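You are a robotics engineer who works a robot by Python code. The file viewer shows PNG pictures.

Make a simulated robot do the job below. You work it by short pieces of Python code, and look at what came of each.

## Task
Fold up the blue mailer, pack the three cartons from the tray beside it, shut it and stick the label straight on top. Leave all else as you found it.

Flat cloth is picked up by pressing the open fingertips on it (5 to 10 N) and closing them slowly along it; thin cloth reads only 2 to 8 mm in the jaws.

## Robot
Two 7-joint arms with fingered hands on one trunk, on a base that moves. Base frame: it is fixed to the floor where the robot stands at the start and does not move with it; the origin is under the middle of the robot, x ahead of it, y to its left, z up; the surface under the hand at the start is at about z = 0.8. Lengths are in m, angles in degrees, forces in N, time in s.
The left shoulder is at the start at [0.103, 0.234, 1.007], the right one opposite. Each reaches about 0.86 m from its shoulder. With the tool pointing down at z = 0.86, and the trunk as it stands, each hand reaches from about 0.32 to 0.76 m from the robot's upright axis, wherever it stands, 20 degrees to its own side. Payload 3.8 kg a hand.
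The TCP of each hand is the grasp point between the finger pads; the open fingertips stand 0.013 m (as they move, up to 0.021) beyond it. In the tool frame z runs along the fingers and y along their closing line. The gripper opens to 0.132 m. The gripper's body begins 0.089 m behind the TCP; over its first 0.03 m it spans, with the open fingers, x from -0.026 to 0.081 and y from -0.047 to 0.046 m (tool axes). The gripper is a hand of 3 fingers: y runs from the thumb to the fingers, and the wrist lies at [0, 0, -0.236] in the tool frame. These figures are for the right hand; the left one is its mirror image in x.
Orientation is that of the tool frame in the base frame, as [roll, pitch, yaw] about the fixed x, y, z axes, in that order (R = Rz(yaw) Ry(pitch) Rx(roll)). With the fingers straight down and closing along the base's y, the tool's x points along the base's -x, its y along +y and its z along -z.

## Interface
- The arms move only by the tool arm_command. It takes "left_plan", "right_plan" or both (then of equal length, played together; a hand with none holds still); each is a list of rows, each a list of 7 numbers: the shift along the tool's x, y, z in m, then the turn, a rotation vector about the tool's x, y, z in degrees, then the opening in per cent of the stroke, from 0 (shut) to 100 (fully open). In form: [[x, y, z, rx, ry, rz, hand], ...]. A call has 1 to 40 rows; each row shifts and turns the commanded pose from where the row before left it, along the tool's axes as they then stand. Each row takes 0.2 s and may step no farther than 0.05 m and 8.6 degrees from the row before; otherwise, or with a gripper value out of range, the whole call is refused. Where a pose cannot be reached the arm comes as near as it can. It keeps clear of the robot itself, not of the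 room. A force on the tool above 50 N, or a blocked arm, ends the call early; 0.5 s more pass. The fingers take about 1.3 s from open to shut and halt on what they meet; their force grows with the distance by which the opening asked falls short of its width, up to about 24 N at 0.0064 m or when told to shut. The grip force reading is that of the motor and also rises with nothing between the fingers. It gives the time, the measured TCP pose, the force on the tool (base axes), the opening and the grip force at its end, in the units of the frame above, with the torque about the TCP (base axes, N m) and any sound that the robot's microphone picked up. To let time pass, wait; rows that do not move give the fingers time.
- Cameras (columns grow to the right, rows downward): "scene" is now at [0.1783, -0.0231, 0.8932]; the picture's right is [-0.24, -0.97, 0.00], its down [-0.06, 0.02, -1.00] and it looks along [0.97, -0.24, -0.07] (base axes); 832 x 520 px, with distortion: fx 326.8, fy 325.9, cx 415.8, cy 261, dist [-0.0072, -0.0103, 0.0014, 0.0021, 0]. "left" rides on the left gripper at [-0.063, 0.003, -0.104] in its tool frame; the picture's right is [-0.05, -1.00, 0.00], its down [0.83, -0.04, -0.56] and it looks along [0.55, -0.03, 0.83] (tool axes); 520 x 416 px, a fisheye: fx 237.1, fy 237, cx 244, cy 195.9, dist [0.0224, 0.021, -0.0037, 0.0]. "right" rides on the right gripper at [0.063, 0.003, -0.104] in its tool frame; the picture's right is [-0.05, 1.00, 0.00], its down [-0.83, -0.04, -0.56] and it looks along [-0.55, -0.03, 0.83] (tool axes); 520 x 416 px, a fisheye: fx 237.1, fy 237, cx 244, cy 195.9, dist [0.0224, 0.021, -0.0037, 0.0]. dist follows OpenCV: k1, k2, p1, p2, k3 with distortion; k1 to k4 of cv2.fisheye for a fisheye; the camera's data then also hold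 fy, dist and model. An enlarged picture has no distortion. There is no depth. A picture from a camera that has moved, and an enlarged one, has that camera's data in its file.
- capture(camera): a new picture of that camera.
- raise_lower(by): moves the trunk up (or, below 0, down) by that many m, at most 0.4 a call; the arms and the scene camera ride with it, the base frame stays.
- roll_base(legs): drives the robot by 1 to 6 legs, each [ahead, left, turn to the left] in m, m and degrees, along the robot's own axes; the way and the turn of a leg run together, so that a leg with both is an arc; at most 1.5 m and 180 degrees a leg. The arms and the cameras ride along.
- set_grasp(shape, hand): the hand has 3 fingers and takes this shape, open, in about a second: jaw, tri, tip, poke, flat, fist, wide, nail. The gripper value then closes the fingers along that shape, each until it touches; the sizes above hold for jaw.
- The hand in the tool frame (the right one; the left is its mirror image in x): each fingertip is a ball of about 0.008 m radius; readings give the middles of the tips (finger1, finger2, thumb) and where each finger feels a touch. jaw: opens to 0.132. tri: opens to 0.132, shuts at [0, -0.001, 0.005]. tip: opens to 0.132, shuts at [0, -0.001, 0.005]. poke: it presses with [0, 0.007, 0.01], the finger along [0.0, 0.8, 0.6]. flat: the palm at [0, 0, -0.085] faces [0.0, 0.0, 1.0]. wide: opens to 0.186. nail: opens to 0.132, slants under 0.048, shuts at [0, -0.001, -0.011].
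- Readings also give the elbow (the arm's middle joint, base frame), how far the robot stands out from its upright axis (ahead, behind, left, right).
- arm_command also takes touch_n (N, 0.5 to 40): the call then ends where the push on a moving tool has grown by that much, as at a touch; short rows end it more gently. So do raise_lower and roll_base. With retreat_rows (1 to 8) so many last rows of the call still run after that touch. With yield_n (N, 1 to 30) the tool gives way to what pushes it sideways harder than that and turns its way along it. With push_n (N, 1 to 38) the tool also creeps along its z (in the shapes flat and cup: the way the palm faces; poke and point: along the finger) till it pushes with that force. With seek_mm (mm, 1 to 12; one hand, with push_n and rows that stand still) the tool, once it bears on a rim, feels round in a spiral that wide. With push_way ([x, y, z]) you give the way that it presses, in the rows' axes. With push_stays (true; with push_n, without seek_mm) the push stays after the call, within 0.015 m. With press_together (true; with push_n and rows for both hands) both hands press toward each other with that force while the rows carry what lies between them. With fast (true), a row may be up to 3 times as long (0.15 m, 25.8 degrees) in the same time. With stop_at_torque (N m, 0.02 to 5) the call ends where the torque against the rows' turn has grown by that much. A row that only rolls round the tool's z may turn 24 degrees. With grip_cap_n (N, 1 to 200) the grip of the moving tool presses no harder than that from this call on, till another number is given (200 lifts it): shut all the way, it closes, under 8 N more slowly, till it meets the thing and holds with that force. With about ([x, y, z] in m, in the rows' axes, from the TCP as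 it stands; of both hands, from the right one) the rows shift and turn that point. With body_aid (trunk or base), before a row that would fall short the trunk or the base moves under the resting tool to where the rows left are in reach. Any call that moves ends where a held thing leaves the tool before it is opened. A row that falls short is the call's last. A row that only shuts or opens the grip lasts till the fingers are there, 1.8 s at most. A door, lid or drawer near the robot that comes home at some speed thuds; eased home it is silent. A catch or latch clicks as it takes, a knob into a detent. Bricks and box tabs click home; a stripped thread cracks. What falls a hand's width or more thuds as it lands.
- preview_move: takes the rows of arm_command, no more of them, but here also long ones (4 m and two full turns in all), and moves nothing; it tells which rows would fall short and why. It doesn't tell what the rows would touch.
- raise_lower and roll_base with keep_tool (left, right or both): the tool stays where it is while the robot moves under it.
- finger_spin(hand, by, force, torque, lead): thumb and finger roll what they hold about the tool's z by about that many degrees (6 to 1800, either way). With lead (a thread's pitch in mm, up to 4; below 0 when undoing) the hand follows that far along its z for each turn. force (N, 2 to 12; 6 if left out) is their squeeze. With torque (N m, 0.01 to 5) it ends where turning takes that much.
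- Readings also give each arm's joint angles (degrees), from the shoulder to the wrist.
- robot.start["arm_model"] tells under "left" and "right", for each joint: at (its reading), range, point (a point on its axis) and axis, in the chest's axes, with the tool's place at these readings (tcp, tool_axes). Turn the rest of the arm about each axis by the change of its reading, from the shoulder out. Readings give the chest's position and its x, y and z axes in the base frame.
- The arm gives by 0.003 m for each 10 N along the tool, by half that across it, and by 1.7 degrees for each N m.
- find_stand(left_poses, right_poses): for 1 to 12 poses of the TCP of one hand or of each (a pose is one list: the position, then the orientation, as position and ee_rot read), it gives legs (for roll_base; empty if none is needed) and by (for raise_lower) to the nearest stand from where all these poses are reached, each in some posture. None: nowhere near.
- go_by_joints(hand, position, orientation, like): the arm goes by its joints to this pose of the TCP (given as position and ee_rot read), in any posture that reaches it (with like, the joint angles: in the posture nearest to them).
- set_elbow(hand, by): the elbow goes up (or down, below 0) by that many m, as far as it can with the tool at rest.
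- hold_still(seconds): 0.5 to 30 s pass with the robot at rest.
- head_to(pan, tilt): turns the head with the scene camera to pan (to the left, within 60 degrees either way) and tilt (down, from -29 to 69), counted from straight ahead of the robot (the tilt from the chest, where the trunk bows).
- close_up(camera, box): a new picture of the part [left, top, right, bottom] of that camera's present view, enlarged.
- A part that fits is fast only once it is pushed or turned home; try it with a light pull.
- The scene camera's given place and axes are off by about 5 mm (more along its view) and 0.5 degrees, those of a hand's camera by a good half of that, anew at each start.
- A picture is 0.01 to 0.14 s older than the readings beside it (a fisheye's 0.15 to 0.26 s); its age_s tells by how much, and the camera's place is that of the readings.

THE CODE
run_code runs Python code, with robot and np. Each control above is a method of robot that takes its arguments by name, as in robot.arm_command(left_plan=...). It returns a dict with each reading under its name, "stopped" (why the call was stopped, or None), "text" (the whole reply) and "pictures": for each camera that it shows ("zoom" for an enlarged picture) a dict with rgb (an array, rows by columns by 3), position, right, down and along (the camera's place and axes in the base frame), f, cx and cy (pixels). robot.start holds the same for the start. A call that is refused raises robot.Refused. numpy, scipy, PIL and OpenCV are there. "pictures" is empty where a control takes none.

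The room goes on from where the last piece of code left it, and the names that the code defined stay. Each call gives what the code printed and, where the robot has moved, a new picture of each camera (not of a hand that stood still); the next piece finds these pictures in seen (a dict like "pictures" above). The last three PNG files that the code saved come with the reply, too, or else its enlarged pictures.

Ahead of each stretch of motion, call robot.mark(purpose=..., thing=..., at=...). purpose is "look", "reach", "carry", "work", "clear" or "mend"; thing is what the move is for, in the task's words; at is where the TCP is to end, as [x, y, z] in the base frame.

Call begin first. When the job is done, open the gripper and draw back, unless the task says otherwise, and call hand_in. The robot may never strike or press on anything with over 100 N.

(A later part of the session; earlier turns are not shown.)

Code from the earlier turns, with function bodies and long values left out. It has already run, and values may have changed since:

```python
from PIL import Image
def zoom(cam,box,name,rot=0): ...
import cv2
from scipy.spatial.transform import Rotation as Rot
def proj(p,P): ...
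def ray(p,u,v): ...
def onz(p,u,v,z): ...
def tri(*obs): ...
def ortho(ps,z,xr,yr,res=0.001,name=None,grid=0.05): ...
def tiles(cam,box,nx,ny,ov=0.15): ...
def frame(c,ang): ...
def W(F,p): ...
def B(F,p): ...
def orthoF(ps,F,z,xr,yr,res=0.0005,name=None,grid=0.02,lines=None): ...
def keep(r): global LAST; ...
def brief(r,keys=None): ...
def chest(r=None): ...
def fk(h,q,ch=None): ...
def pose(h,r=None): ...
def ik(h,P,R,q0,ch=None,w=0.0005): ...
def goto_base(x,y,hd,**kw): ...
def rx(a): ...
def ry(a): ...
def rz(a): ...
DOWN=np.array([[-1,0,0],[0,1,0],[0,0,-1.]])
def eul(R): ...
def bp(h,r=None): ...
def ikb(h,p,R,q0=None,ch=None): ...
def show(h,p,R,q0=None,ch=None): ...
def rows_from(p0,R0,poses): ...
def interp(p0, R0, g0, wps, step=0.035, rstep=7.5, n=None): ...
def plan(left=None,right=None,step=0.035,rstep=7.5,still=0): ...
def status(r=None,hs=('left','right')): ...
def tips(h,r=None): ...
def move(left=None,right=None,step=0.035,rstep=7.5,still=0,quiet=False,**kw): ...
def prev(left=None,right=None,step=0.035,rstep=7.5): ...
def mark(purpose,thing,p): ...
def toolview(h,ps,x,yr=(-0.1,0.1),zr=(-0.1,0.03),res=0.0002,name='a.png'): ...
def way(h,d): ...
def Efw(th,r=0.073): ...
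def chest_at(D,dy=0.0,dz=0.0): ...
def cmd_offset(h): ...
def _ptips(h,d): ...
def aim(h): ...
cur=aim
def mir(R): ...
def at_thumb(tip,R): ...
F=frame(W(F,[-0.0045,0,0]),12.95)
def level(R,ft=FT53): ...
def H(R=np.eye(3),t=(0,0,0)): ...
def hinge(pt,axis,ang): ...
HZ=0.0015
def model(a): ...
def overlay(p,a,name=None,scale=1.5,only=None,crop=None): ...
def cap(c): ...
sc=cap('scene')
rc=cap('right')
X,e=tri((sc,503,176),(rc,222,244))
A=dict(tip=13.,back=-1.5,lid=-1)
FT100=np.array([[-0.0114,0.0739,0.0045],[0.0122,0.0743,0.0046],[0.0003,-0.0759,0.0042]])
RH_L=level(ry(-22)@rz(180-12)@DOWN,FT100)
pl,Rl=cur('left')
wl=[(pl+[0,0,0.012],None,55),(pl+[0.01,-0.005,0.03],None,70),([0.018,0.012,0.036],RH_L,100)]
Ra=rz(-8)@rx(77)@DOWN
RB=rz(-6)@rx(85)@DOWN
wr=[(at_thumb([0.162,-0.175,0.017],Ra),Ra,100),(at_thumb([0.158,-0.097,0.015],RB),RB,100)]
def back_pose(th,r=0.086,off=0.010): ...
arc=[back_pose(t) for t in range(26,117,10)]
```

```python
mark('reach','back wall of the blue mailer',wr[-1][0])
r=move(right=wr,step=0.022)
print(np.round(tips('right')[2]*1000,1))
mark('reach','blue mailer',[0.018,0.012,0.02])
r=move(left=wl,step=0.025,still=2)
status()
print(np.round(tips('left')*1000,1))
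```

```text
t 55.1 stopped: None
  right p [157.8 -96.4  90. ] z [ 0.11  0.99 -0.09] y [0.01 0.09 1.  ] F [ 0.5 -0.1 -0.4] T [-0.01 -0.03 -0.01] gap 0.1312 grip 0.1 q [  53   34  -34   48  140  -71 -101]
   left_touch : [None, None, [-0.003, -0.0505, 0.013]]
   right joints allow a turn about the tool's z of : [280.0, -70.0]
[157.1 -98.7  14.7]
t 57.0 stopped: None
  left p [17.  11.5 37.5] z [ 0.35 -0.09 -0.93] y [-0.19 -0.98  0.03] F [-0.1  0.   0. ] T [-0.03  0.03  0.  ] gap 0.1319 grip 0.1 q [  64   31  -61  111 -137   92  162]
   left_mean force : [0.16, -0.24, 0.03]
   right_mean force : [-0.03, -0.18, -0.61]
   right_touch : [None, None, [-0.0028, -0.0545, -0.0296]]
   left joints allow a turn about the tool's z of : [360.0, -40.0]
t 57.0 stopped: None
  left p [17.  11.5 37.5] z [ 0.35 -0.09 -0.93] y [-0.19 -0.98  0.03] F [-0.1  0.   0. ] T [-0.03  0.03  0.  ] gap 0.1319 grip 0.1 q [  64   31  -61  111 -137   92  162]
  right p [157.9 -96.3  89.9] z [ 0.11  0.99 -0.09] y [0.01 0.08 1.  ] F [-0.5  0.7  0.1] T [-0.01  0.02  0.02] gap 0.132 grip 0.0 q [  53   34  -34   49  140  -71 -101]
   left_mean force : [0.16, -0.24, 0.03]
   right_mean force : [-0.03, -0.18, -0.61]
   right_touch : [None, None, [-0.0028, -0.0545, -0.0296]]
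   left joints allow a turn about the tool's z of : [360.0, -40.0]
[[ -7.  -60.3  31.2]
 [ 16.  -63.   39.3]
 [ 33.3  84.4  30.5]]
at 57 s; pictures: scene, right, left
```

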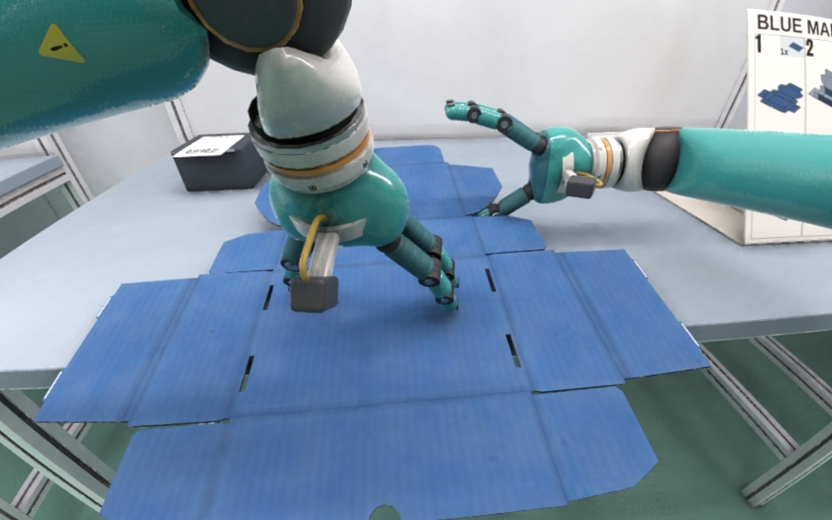

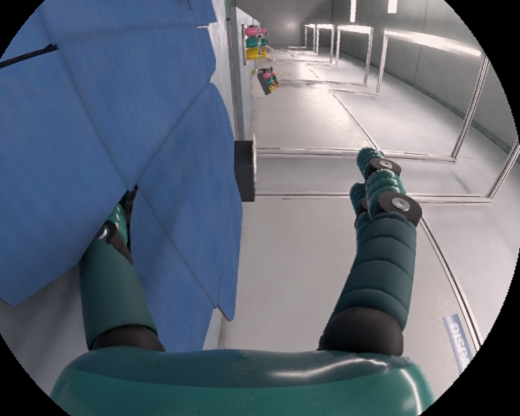

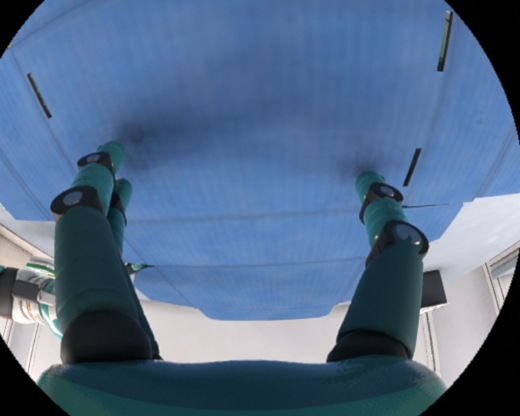

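```python
pl,Rl=cur('left')
mark('work','back wall of the blue mailer',[0.018,0.012,0.016])
r=move(left=[([0.019,0.012,0.017],None,None)],step=0.005)
r=move(left=[(None,None,None)],still=4,push_n=25,push_stays=True,push_way=way('left',[0,0,-1]))
status(hs=['right'])
print(np.round(tips('left')*1000,1),np.round(tips('right')[2]*1000,1))
sc=cap('scene'); rc=cap('right')
A=dict(back=26)
overlay(sc,A,'a.png'); overlay(rc,A,'b.png',2)
```

```text
t 58.3 stopped: None
  left p [19.1  9.5 21.6] z [ 0.35 -0.09 -0.93] y [-0.19 -0.98  0.02] F [ 1.6 -0.6  8.5] T [ 0.35 -0.04  0.03] gap 0.1309 grip 0.0 q [  63   31  -63  110 -139   90  162]
   left_touch : [[-0.0137, 0.0763, 0.012], None, [-0.0051, -0.0847, 0.01]]
   right_touch : [None, None, [-0.0004, -0.0578, -0.0282]]
   left joints allow a turn about the tool's z of : [360.0, -40.0]
t 59.9 stopped: None
  left p [18.2 10.9 16. ] z [ 0.36 -0.09 -0.93] y [-0.19 -0.98  0.03] F [-0.4  3.1 26.6] T [0.16 0.15 0.12] gap 0.1321 grip 0.0 q [  63   31  -63  109 -140   89  162]
   left_mean force : [0.41, 1.05, 19.84]
   left_still pressing with : 25
   left_touch : [[-0.0161, 0.0815, 0.0113], None, [-0.0055, -0.0831, 0.0101]]
   right_mean force : [-0.79, -1.46, -5.53]
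   right_touch : [None, None, [-0.0008, -0.0576, -0.0271]]
   left joints allow a turn about the tool's z of : [360.0, -40.0]
t 59.9 stopped: None
  right p [156.1 -95.9  88.7] z [ 0.11  0.99 -0.08] y [0.01 0.08 1.  ] F [-2.  -1.8 -5. ] T [ 0.11  0.1  -0.05] gap 0.132 grip 0.1 q [  53   34  -34   48  140  -71 -101]
   left_mean force : [0.41, 1.05, 19.84]
   left_still pressing with : 25
   left_touch : [[-0.0161, 0.0815, 0.0113], None, [-0.0055, -0.0831, 0.0101]]
   right_mean force : [-0.79, -1.46, -5.53]
   right_touch : [None, None, [-0.0008, -0.0576, -0.0271]]
   left joints allow a turn about the tool's z of : [360.0, -40.0]
[[ -5.2 -61.3   8.8]
 [ 16.4 -64.   17.1]
 [ 34.2  85.5  10.2]] [154.6 -98.2  13.9]
at 60 s; pictures: scene, left, a.png, b.png
```

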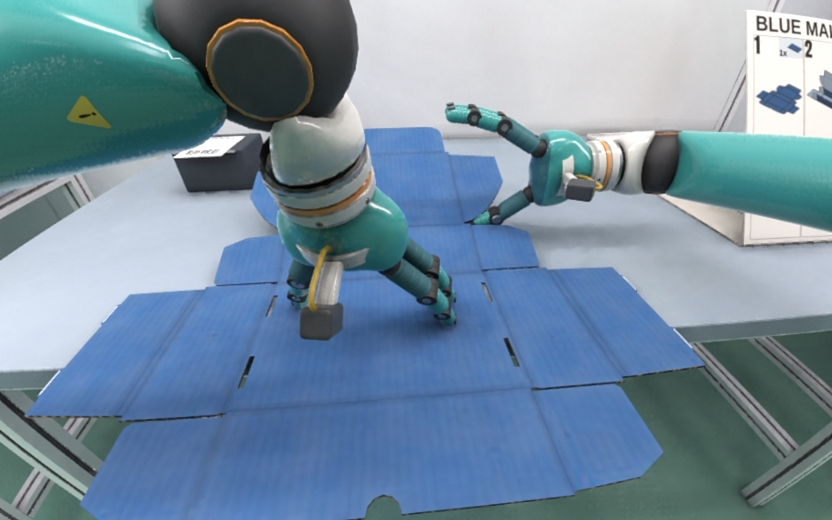

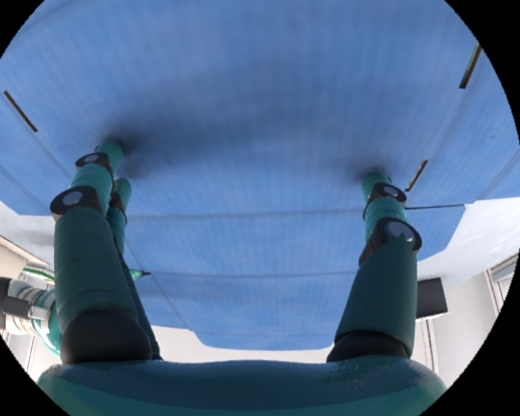

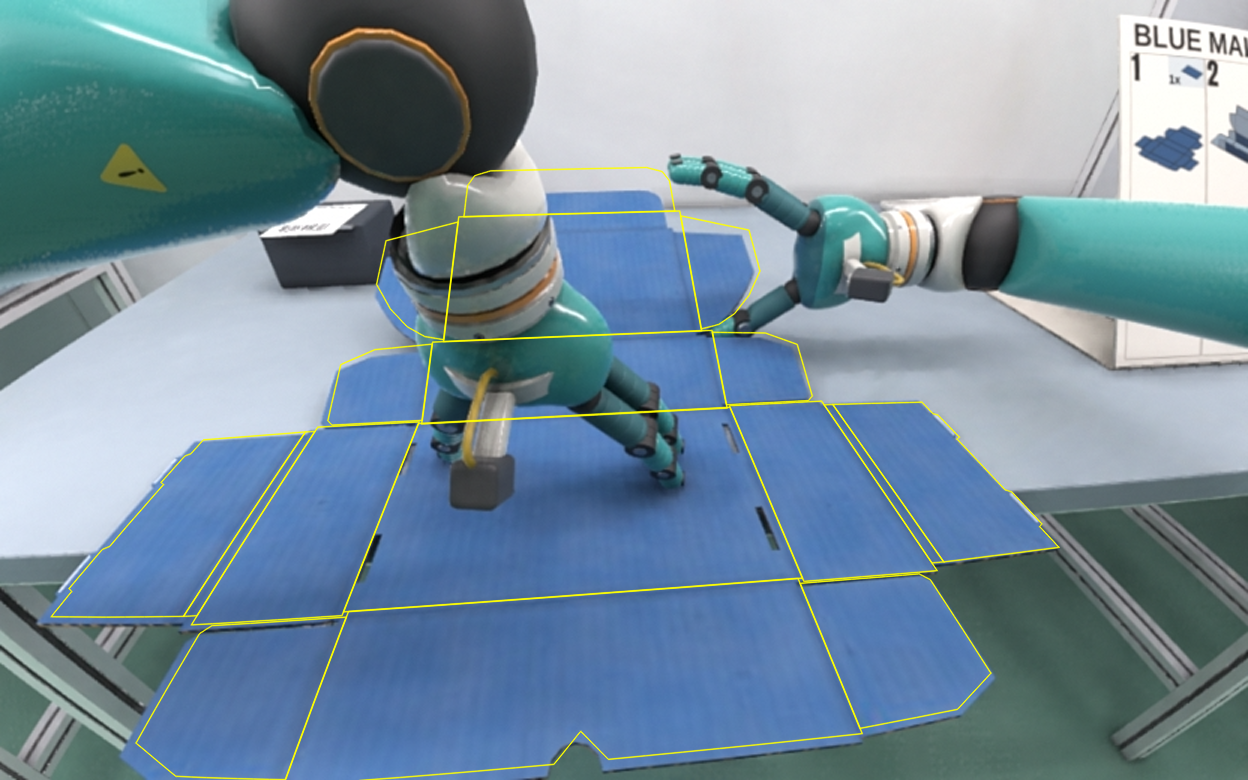

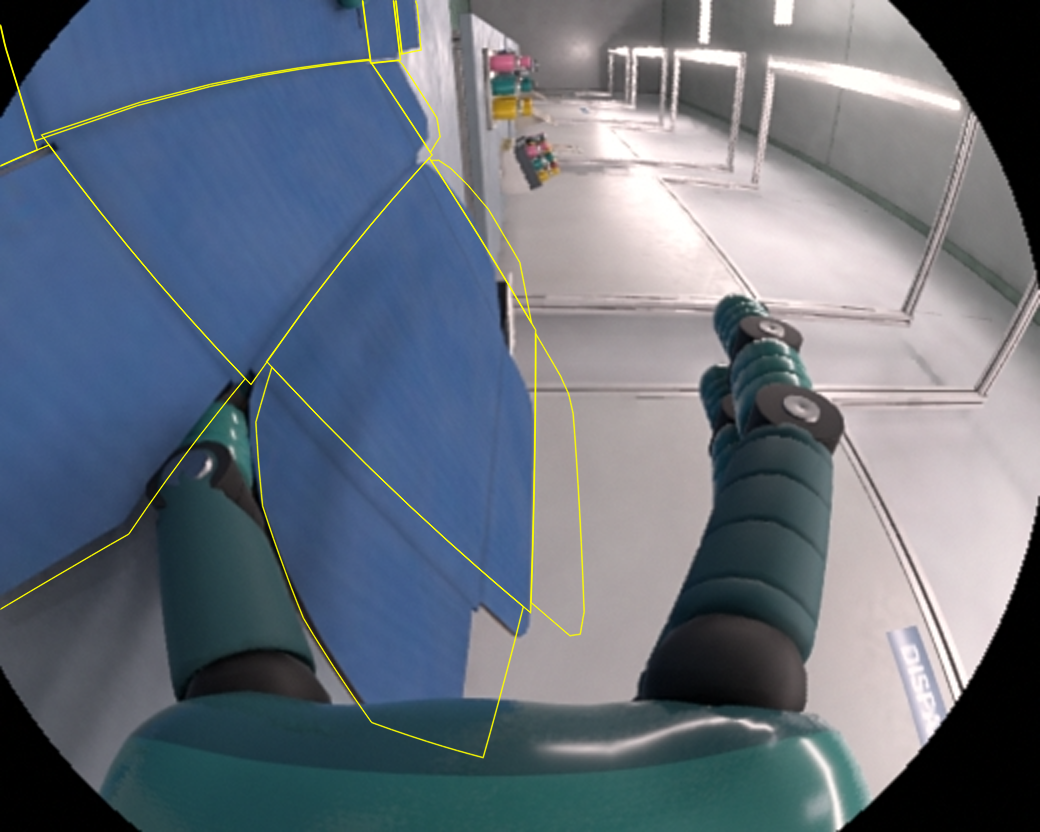

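```python
arc=[back_pose(t) for t in (22,30,38,46,54,62,70)]
mark('work','back wall of the blue mailer',arc[-1][0])
r=move(right=arc,step=0.025,still=2)
status(hs=['left'])
print(np.round(tips('right')[2]*1000,1))
sc=cap('scene'); rc=cap('right')
A=dict(back=72)
overlay(sc,A,'a.png'); overlay(rc,A,'b.png',2)
```

```text
t 62.2 stopped: None
  right p [ 75.9 -94.9 144.5] z [ 0.03  1.   -0.08] y [-0.49  0.09  0.87] F [ 1.4 -3.8 -4. ] T [ 0.09 -0.01 -0.05] gap 0.1313 grip 0.1 q [  41   43  -28   79  135  -65 -116]
   left_mean force : [-0.12, 3.73, 24.73]
   left_still pressing with : 25
   left_touch : [[-0.0155, 0.0808, 0.0111], None, [-0.0047, -0.0827, 0.0095]]
   right_mean force : [2.08, -2.29, -5.45]
   right_touch : [None, None, [0.003, -0.0483, -0.0475]]
   right joints allow a turn about the tool's z of : [300.0, -60.0]
t 62.2 stopped: None
  left p [20.2 11.9 17. ] z [ 0.36 -0.09 -0.93] y [-0.18 -0.98  0.02] F [ 1.1  4.4 24.7] T [0.22 0.12 0.13] gap 0.1321 grip 0.0 q [  63   31  -63  109 -140   89  162]
   left_mean force : [-0.12, 3.73, 24.73]
   left_still pressing with : 25
   left_touch : [[-0.0155, 0.0808, 0.0111], None, [-0.0047, -0.0827, 0.0095]]
   right_mean force : [2.08, -2.29, -5.45]
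   right_touch : [None, None, [0.003, -0.0483, -0.0475]]
   right joints allow a turn about the tool's z of : [300.0, -60.0]
[112.3 -96.   79.8]
at 62 s; pictures: scene, right, a.png, b.png
```

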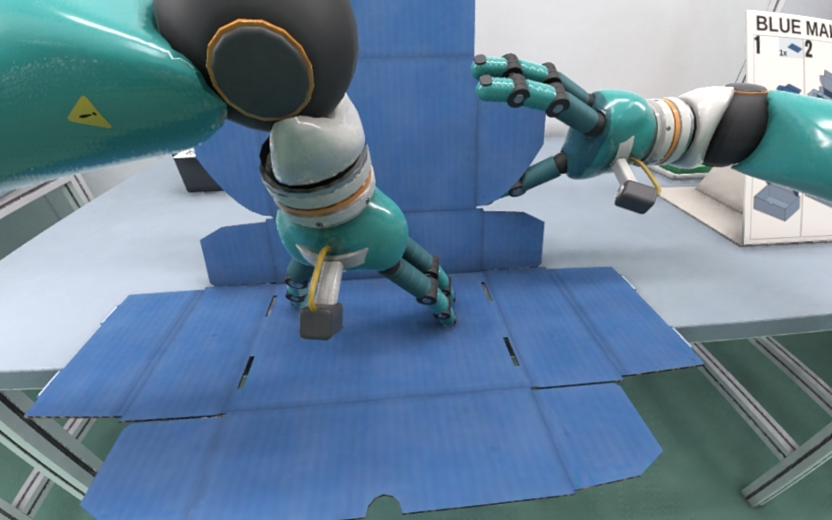

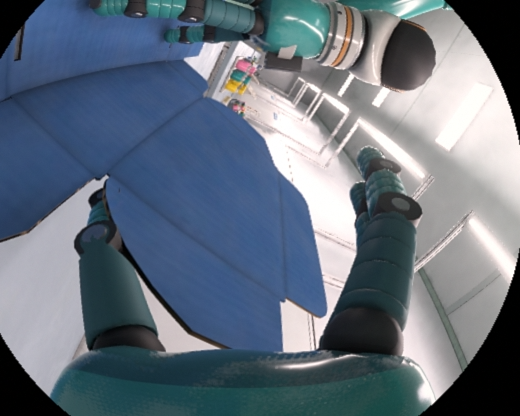

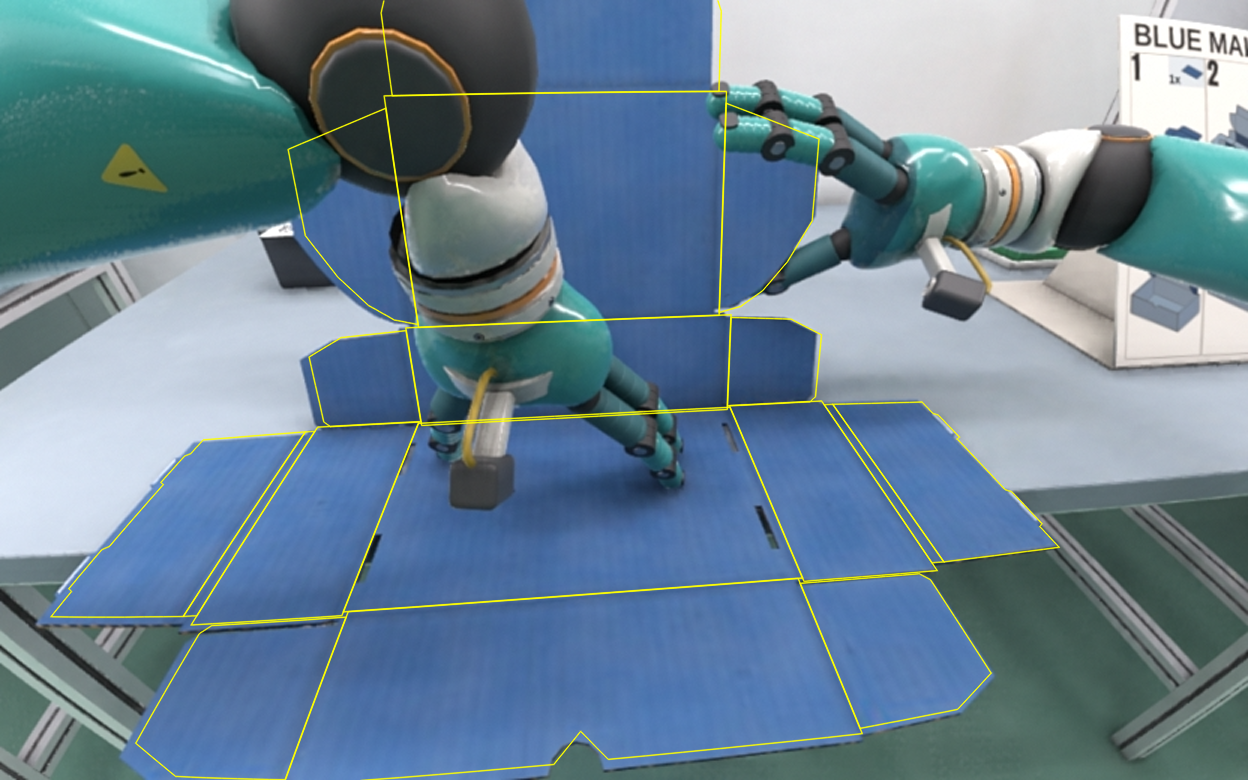

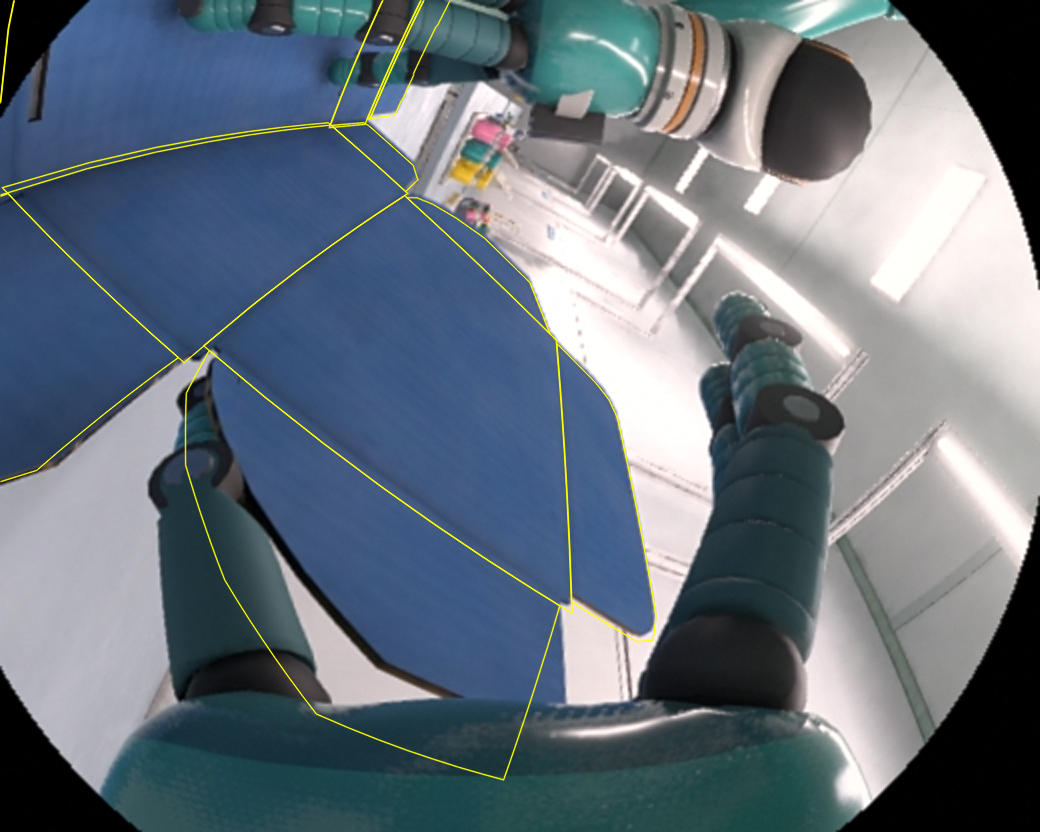

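```python
def back_pose2(th,r=0.074,off=0.0095,yaw=12):
    a=np.radians(th); tip=np.array([0.076+r*np.cos(a)+off*np.sin(a),-0.097,0.0015+r*np.sin(a)-off*np.cos(a)])
    k=np.clip((th-16)/100,0,1.1)
    R=ry(-55*k)@rz(yaw)@rx(85)@DOWN
    return at_thumb(tip,R),R,100
arc=[back_pose2(77,0.080,yaw=6),back_pose2(84,0.075,yaw=10),back_pose2(91),back_pose2(98),back_pose2(105)]
mark('work','back wall of the blue mailer',arc[-1][0])
r=move(right=arc,step=0.025,still=2)
print(np.round(tips('right')[2]*1000,1))
sc=cap('scene'); rc=cap('right')
A=dict(back=104)
overlay(sc,A,'a.png'); overlay(rc,A,'b.png',2)
```

```text
t 64.1 stopped: None
  right p [  8.3 -94.  126.3] z [-0.07  0.97 -0.22] y [-0.76  0.09  0.64] F [2.2 0.3 2. ] T [-0.05 -0.17  0.02] gap 0.1318 grip 0.0 q [  35   48  -27   94  127  -65 -129]
   left_mean force : [0.41, 3.41, 25.03]
   left_still pressing with : 25
   left_touch : [[-0.016, 0.0808, 0.0108], None, [-0.0055, -0.0823, 0.0099]]
   right_mean force : [1.98, -0.44, 0.95]
   right_touch : [None, None, [0.0068, -0.0694, -0.0008]]
   right joints allow a turn about the tool's z of : [320.0, -50.0]
[ 65.5 -96.9  78.2]
at 64 s; pictures: scene, right, a.png, b.png
```

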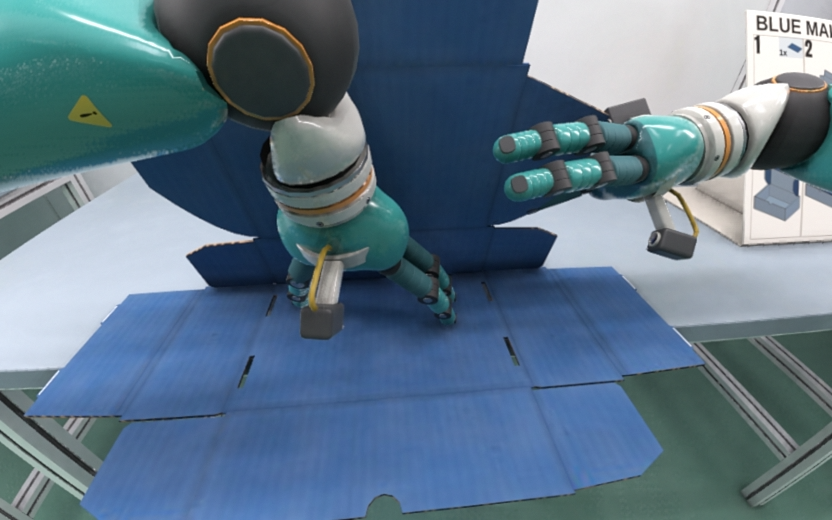

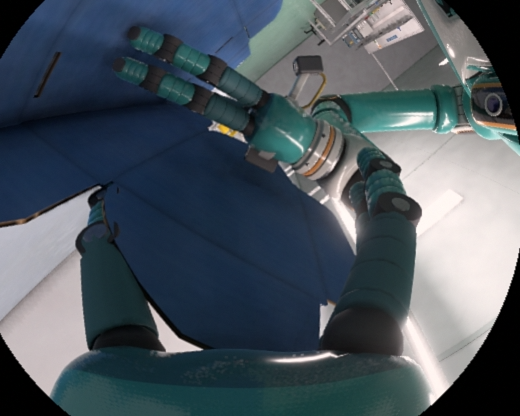

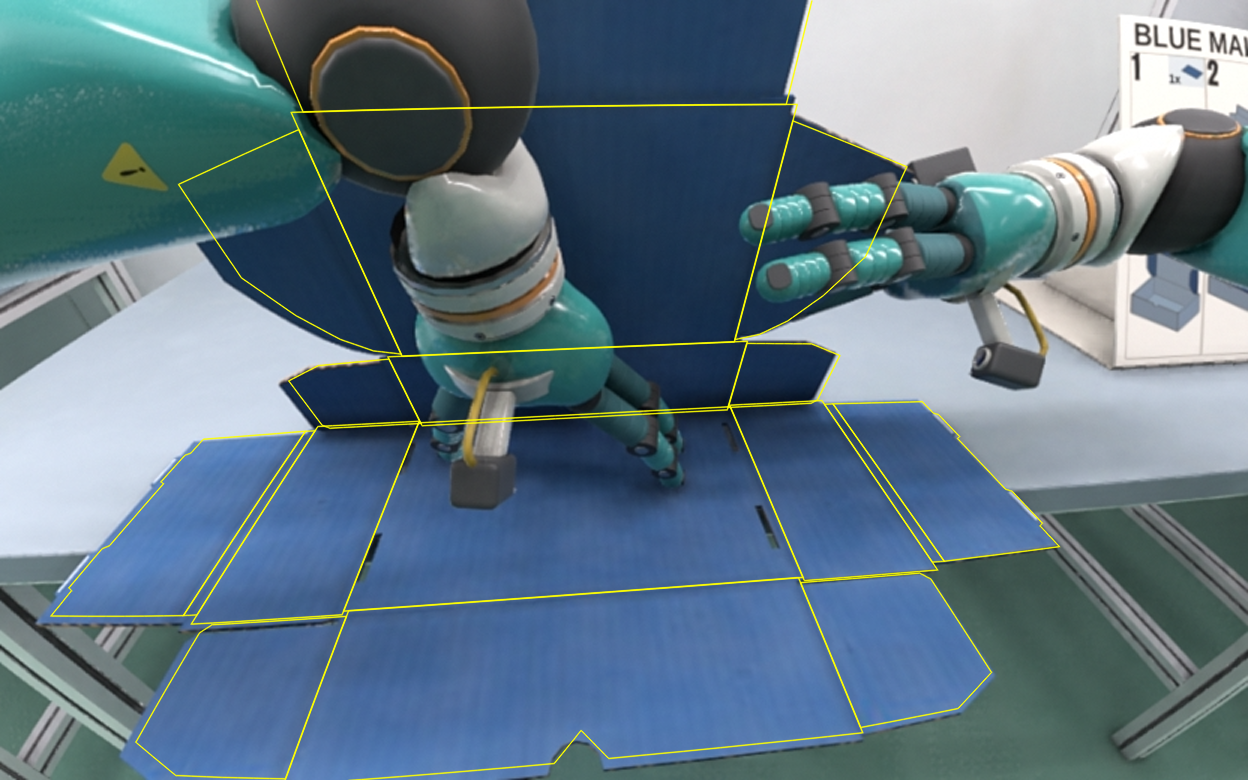

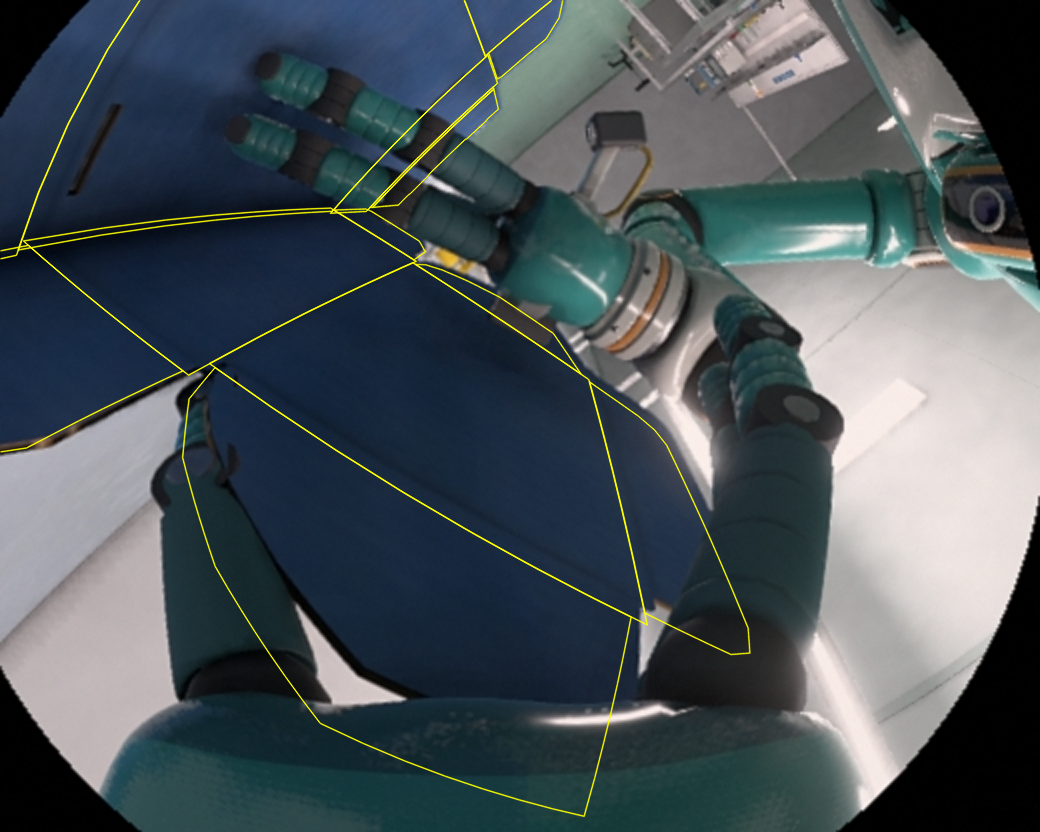

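```python
arc=[back_pose2(95),back_pose2(85),back_pose2(76)]
mark('clear','back wall of the blue mailer',arc[-1][0])
r=move(right=arc,step=0.025,still=2)
print(np.round(tips('right')[2]*1000,1))
sc=cap('scene'); rc=cap('right')
A=dict(back=85,flapR=12)
overlay(sc,A,'a.png'); overlay(rc,A,'b.png',2)
```

```text
t 65.6 stopped: None
  right p [ 60.  -95.  136.9] z [-0.13  0.97 -0.18] y [-0.55  0.08  0.83] F [ 1.  -0.7  0.1] T [ 0.03 -0.01  0.02] gap 0.1313 grip 0.1 q [  46   44  -30   76  132  -74 -119]
   left_mean force : [0.1, 3.09, 24.67]
   left_still pressing with : 25
   left_touch : [[-0.016, 0.0811, 0.0111], None, [-0.0057, -0.0845, 0.0104]]
   right_mean force : [1.42, -0.38, -0.76]
   right_touch : [None, None, [0.003, -0.0426, -0.0528]]
   right joints allow a turn about the tool's z of : [310.0, -60.0]
[101.4 -97.5  74.7]
at 66 s; pictures: scene, right, a.png, b.png
```

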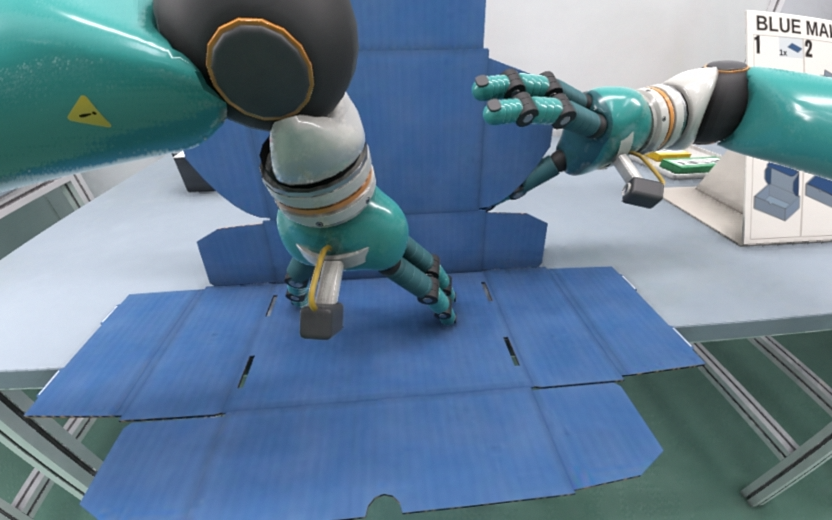

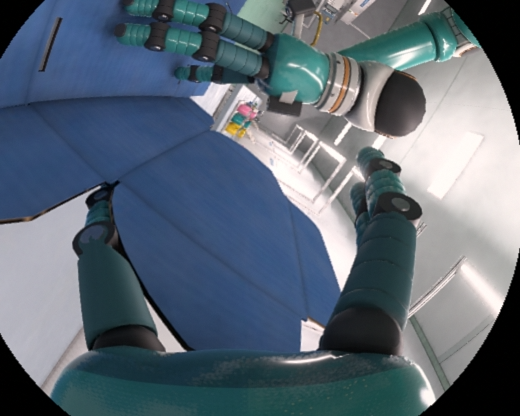

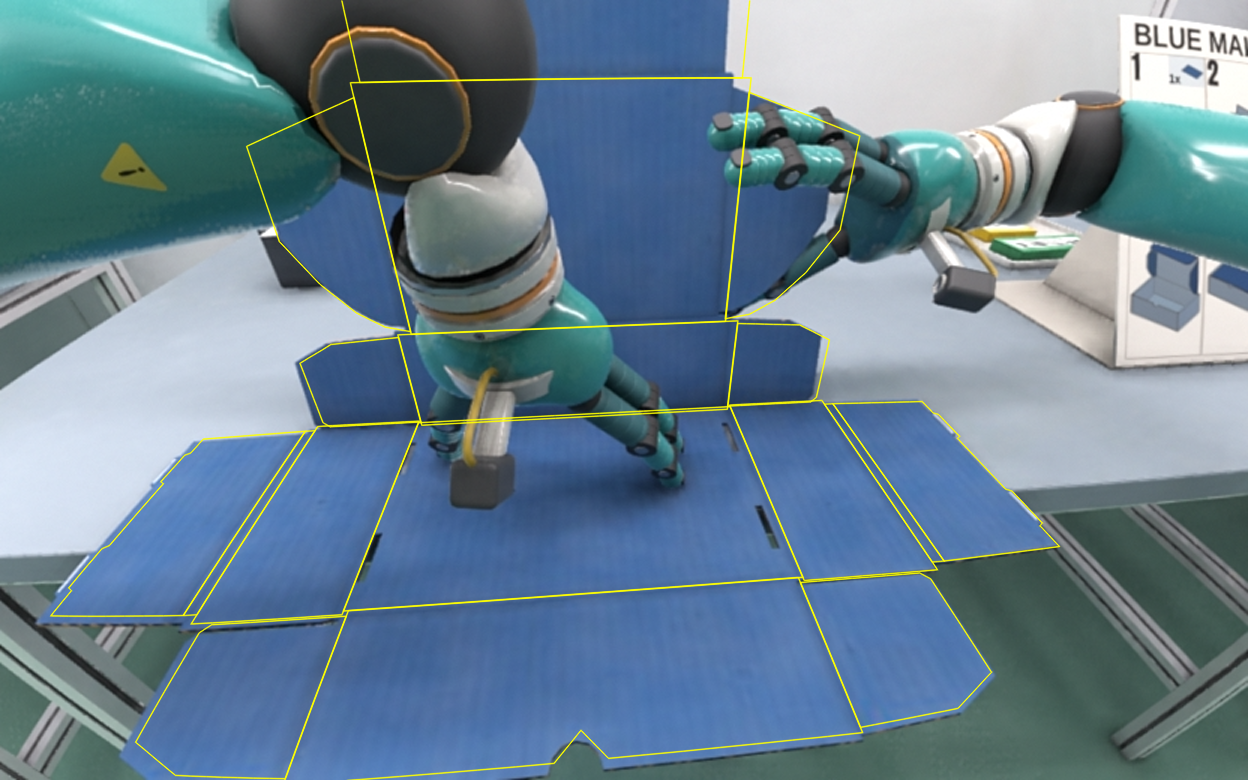

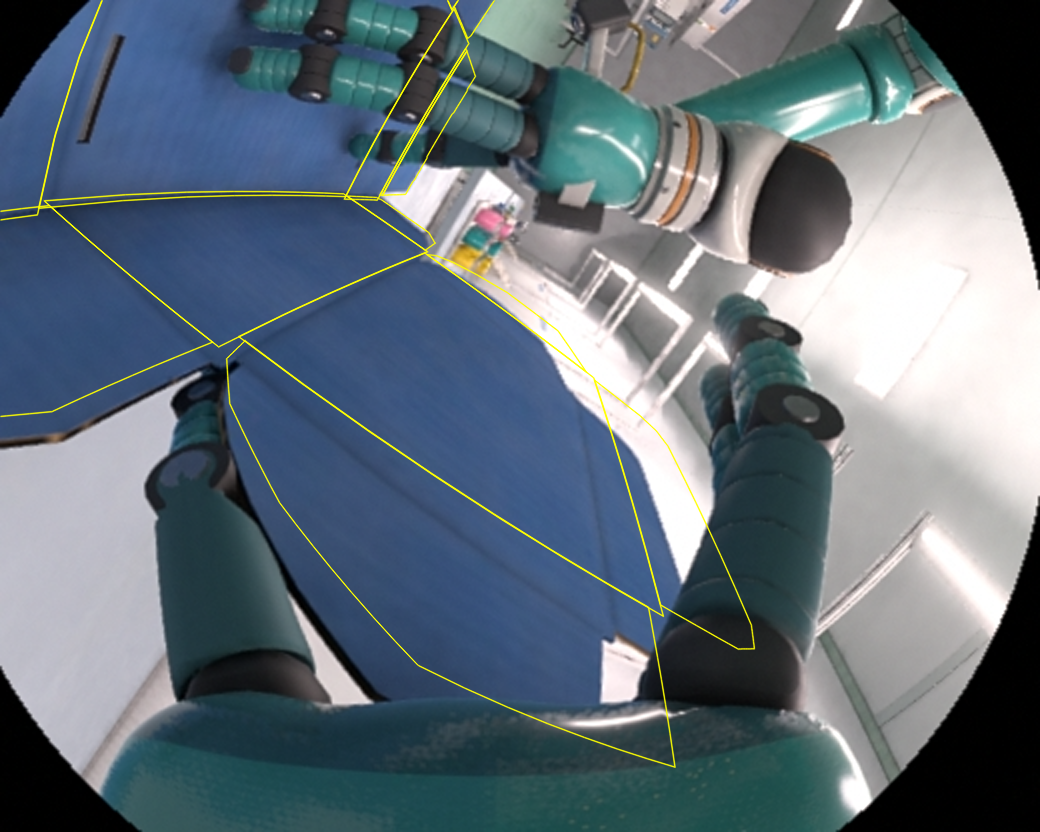

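```python
def hs(t=1.0):
    r=keep(robot.hold_still(seconds=t))
    for h in ('left','right'):
        k=[k for k in r if h in k and 'force' in k]; 
        print(h,{kk:np.round(F['R'].T@np.array(r[kk]),2).tolist() for kk in k if 'grasp' not in kk},np.round(F['R'].T@np.array(r[h+'_torque']),3),r.get(h+'_touch'))
    return r
r=hs(1.5)
def fit_view(a):
    sc=cap('scene'); rc=cap('right'); overlay(sc,a,'a.png'); overlay(rc,a,'b.png',2); return sc,rc
A=dict(back=77,flapR=18,x=-0.002,y=0.001)
sc,rc=fit_view(A)
```

```text
left {'left_contact_force': [0.31, 1.78, 24.1], 'left_mean force': [0.44, 2.29, 24.69]} [0.183 0.081 0.1  ] [[-0.0166, 0.0813, 0.0109], None, [-0.0052, -0.0837, 0.0097]]
right {'right_contact_force': [1.71, -0.6, -1.5], 'right_mean force': [0.94, -0.51, -0.68]} [ 0.039 -0.009 -0.01 ] [None, None, [0.0032, -0.0434, -0.0507]]
at 67 s; pictures: scene, a.png, b.png
```

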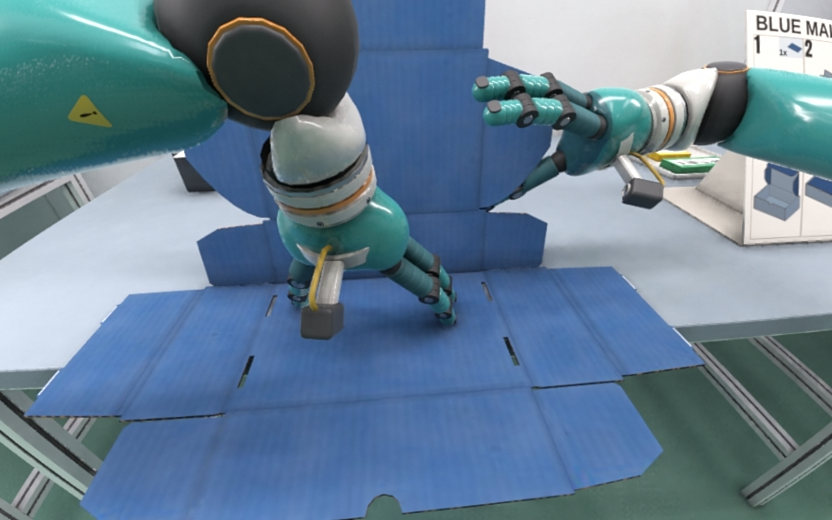

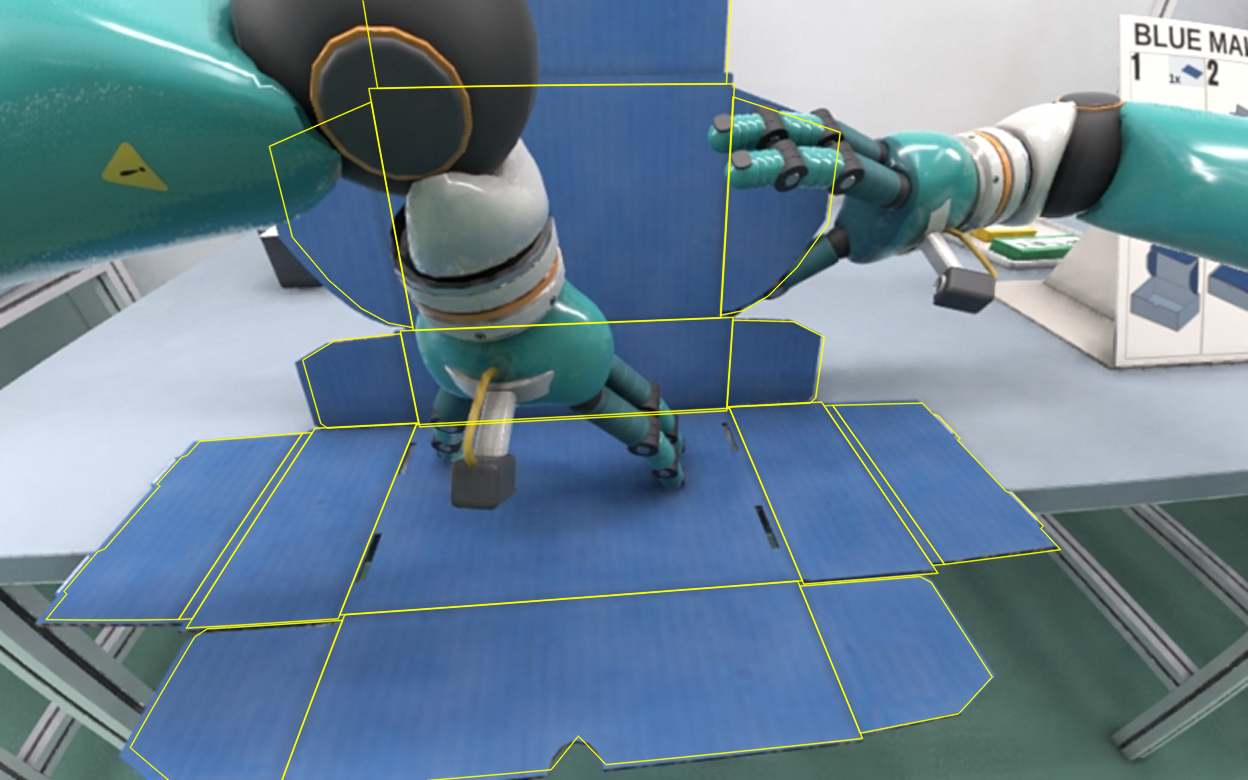

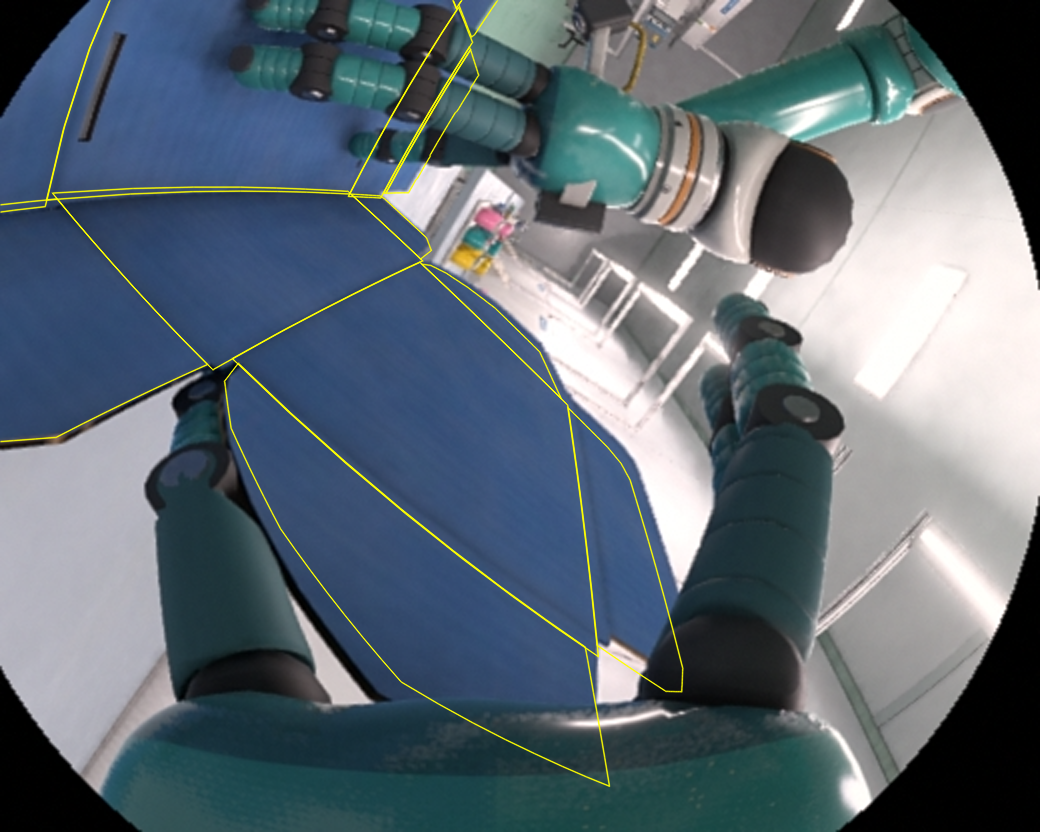

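```python
arc=[back_pose2(66,0.078,yaw=6),back_pose2(56,0.080,yaw=2),back_pose2(46,0.082,yaw=-2)]
mark('clear','back wall of the blue mailer',arc[-1][0])
r=move(right=arc,step=0.025,still=4)
print(np.round(tips('right')[2]*1000,1))
A=dict(back=50,flapR=18,x=-0.002,y=0.001)
sc,rc=fit_view(A)
```

```text
t 69.2 stopped: None
  right p [117.  -95.3 126.3] z [ 0.05  1.   -0.07] y [-0.28  0.09  0.95] F [ 0.7 -0.7 -1.5] T [ 0.06 -0.02  0.01] gap 0.1318 grip 0.0 q [  47   39  -30   66  137  -68 -109]
   left_mean force : [0.72, 1.43, 23.95]
   left_still pressing with : 25
   left_touch : [[-0.0165, 0.0813, 0.0106], None, [-0.0056, -0.0834, 0.01]]
   right_mean force : [0.31, -0.4, -1.26]
   right_touch : [None, None, [0.0007, -0.0475, -0.0416]]
   right joints allow a turn about the tool's z of : [290.0, -70.0]
[138.7 -97.   54. ]
at 69 s; pictures: scene, right, a.png, b.png
```

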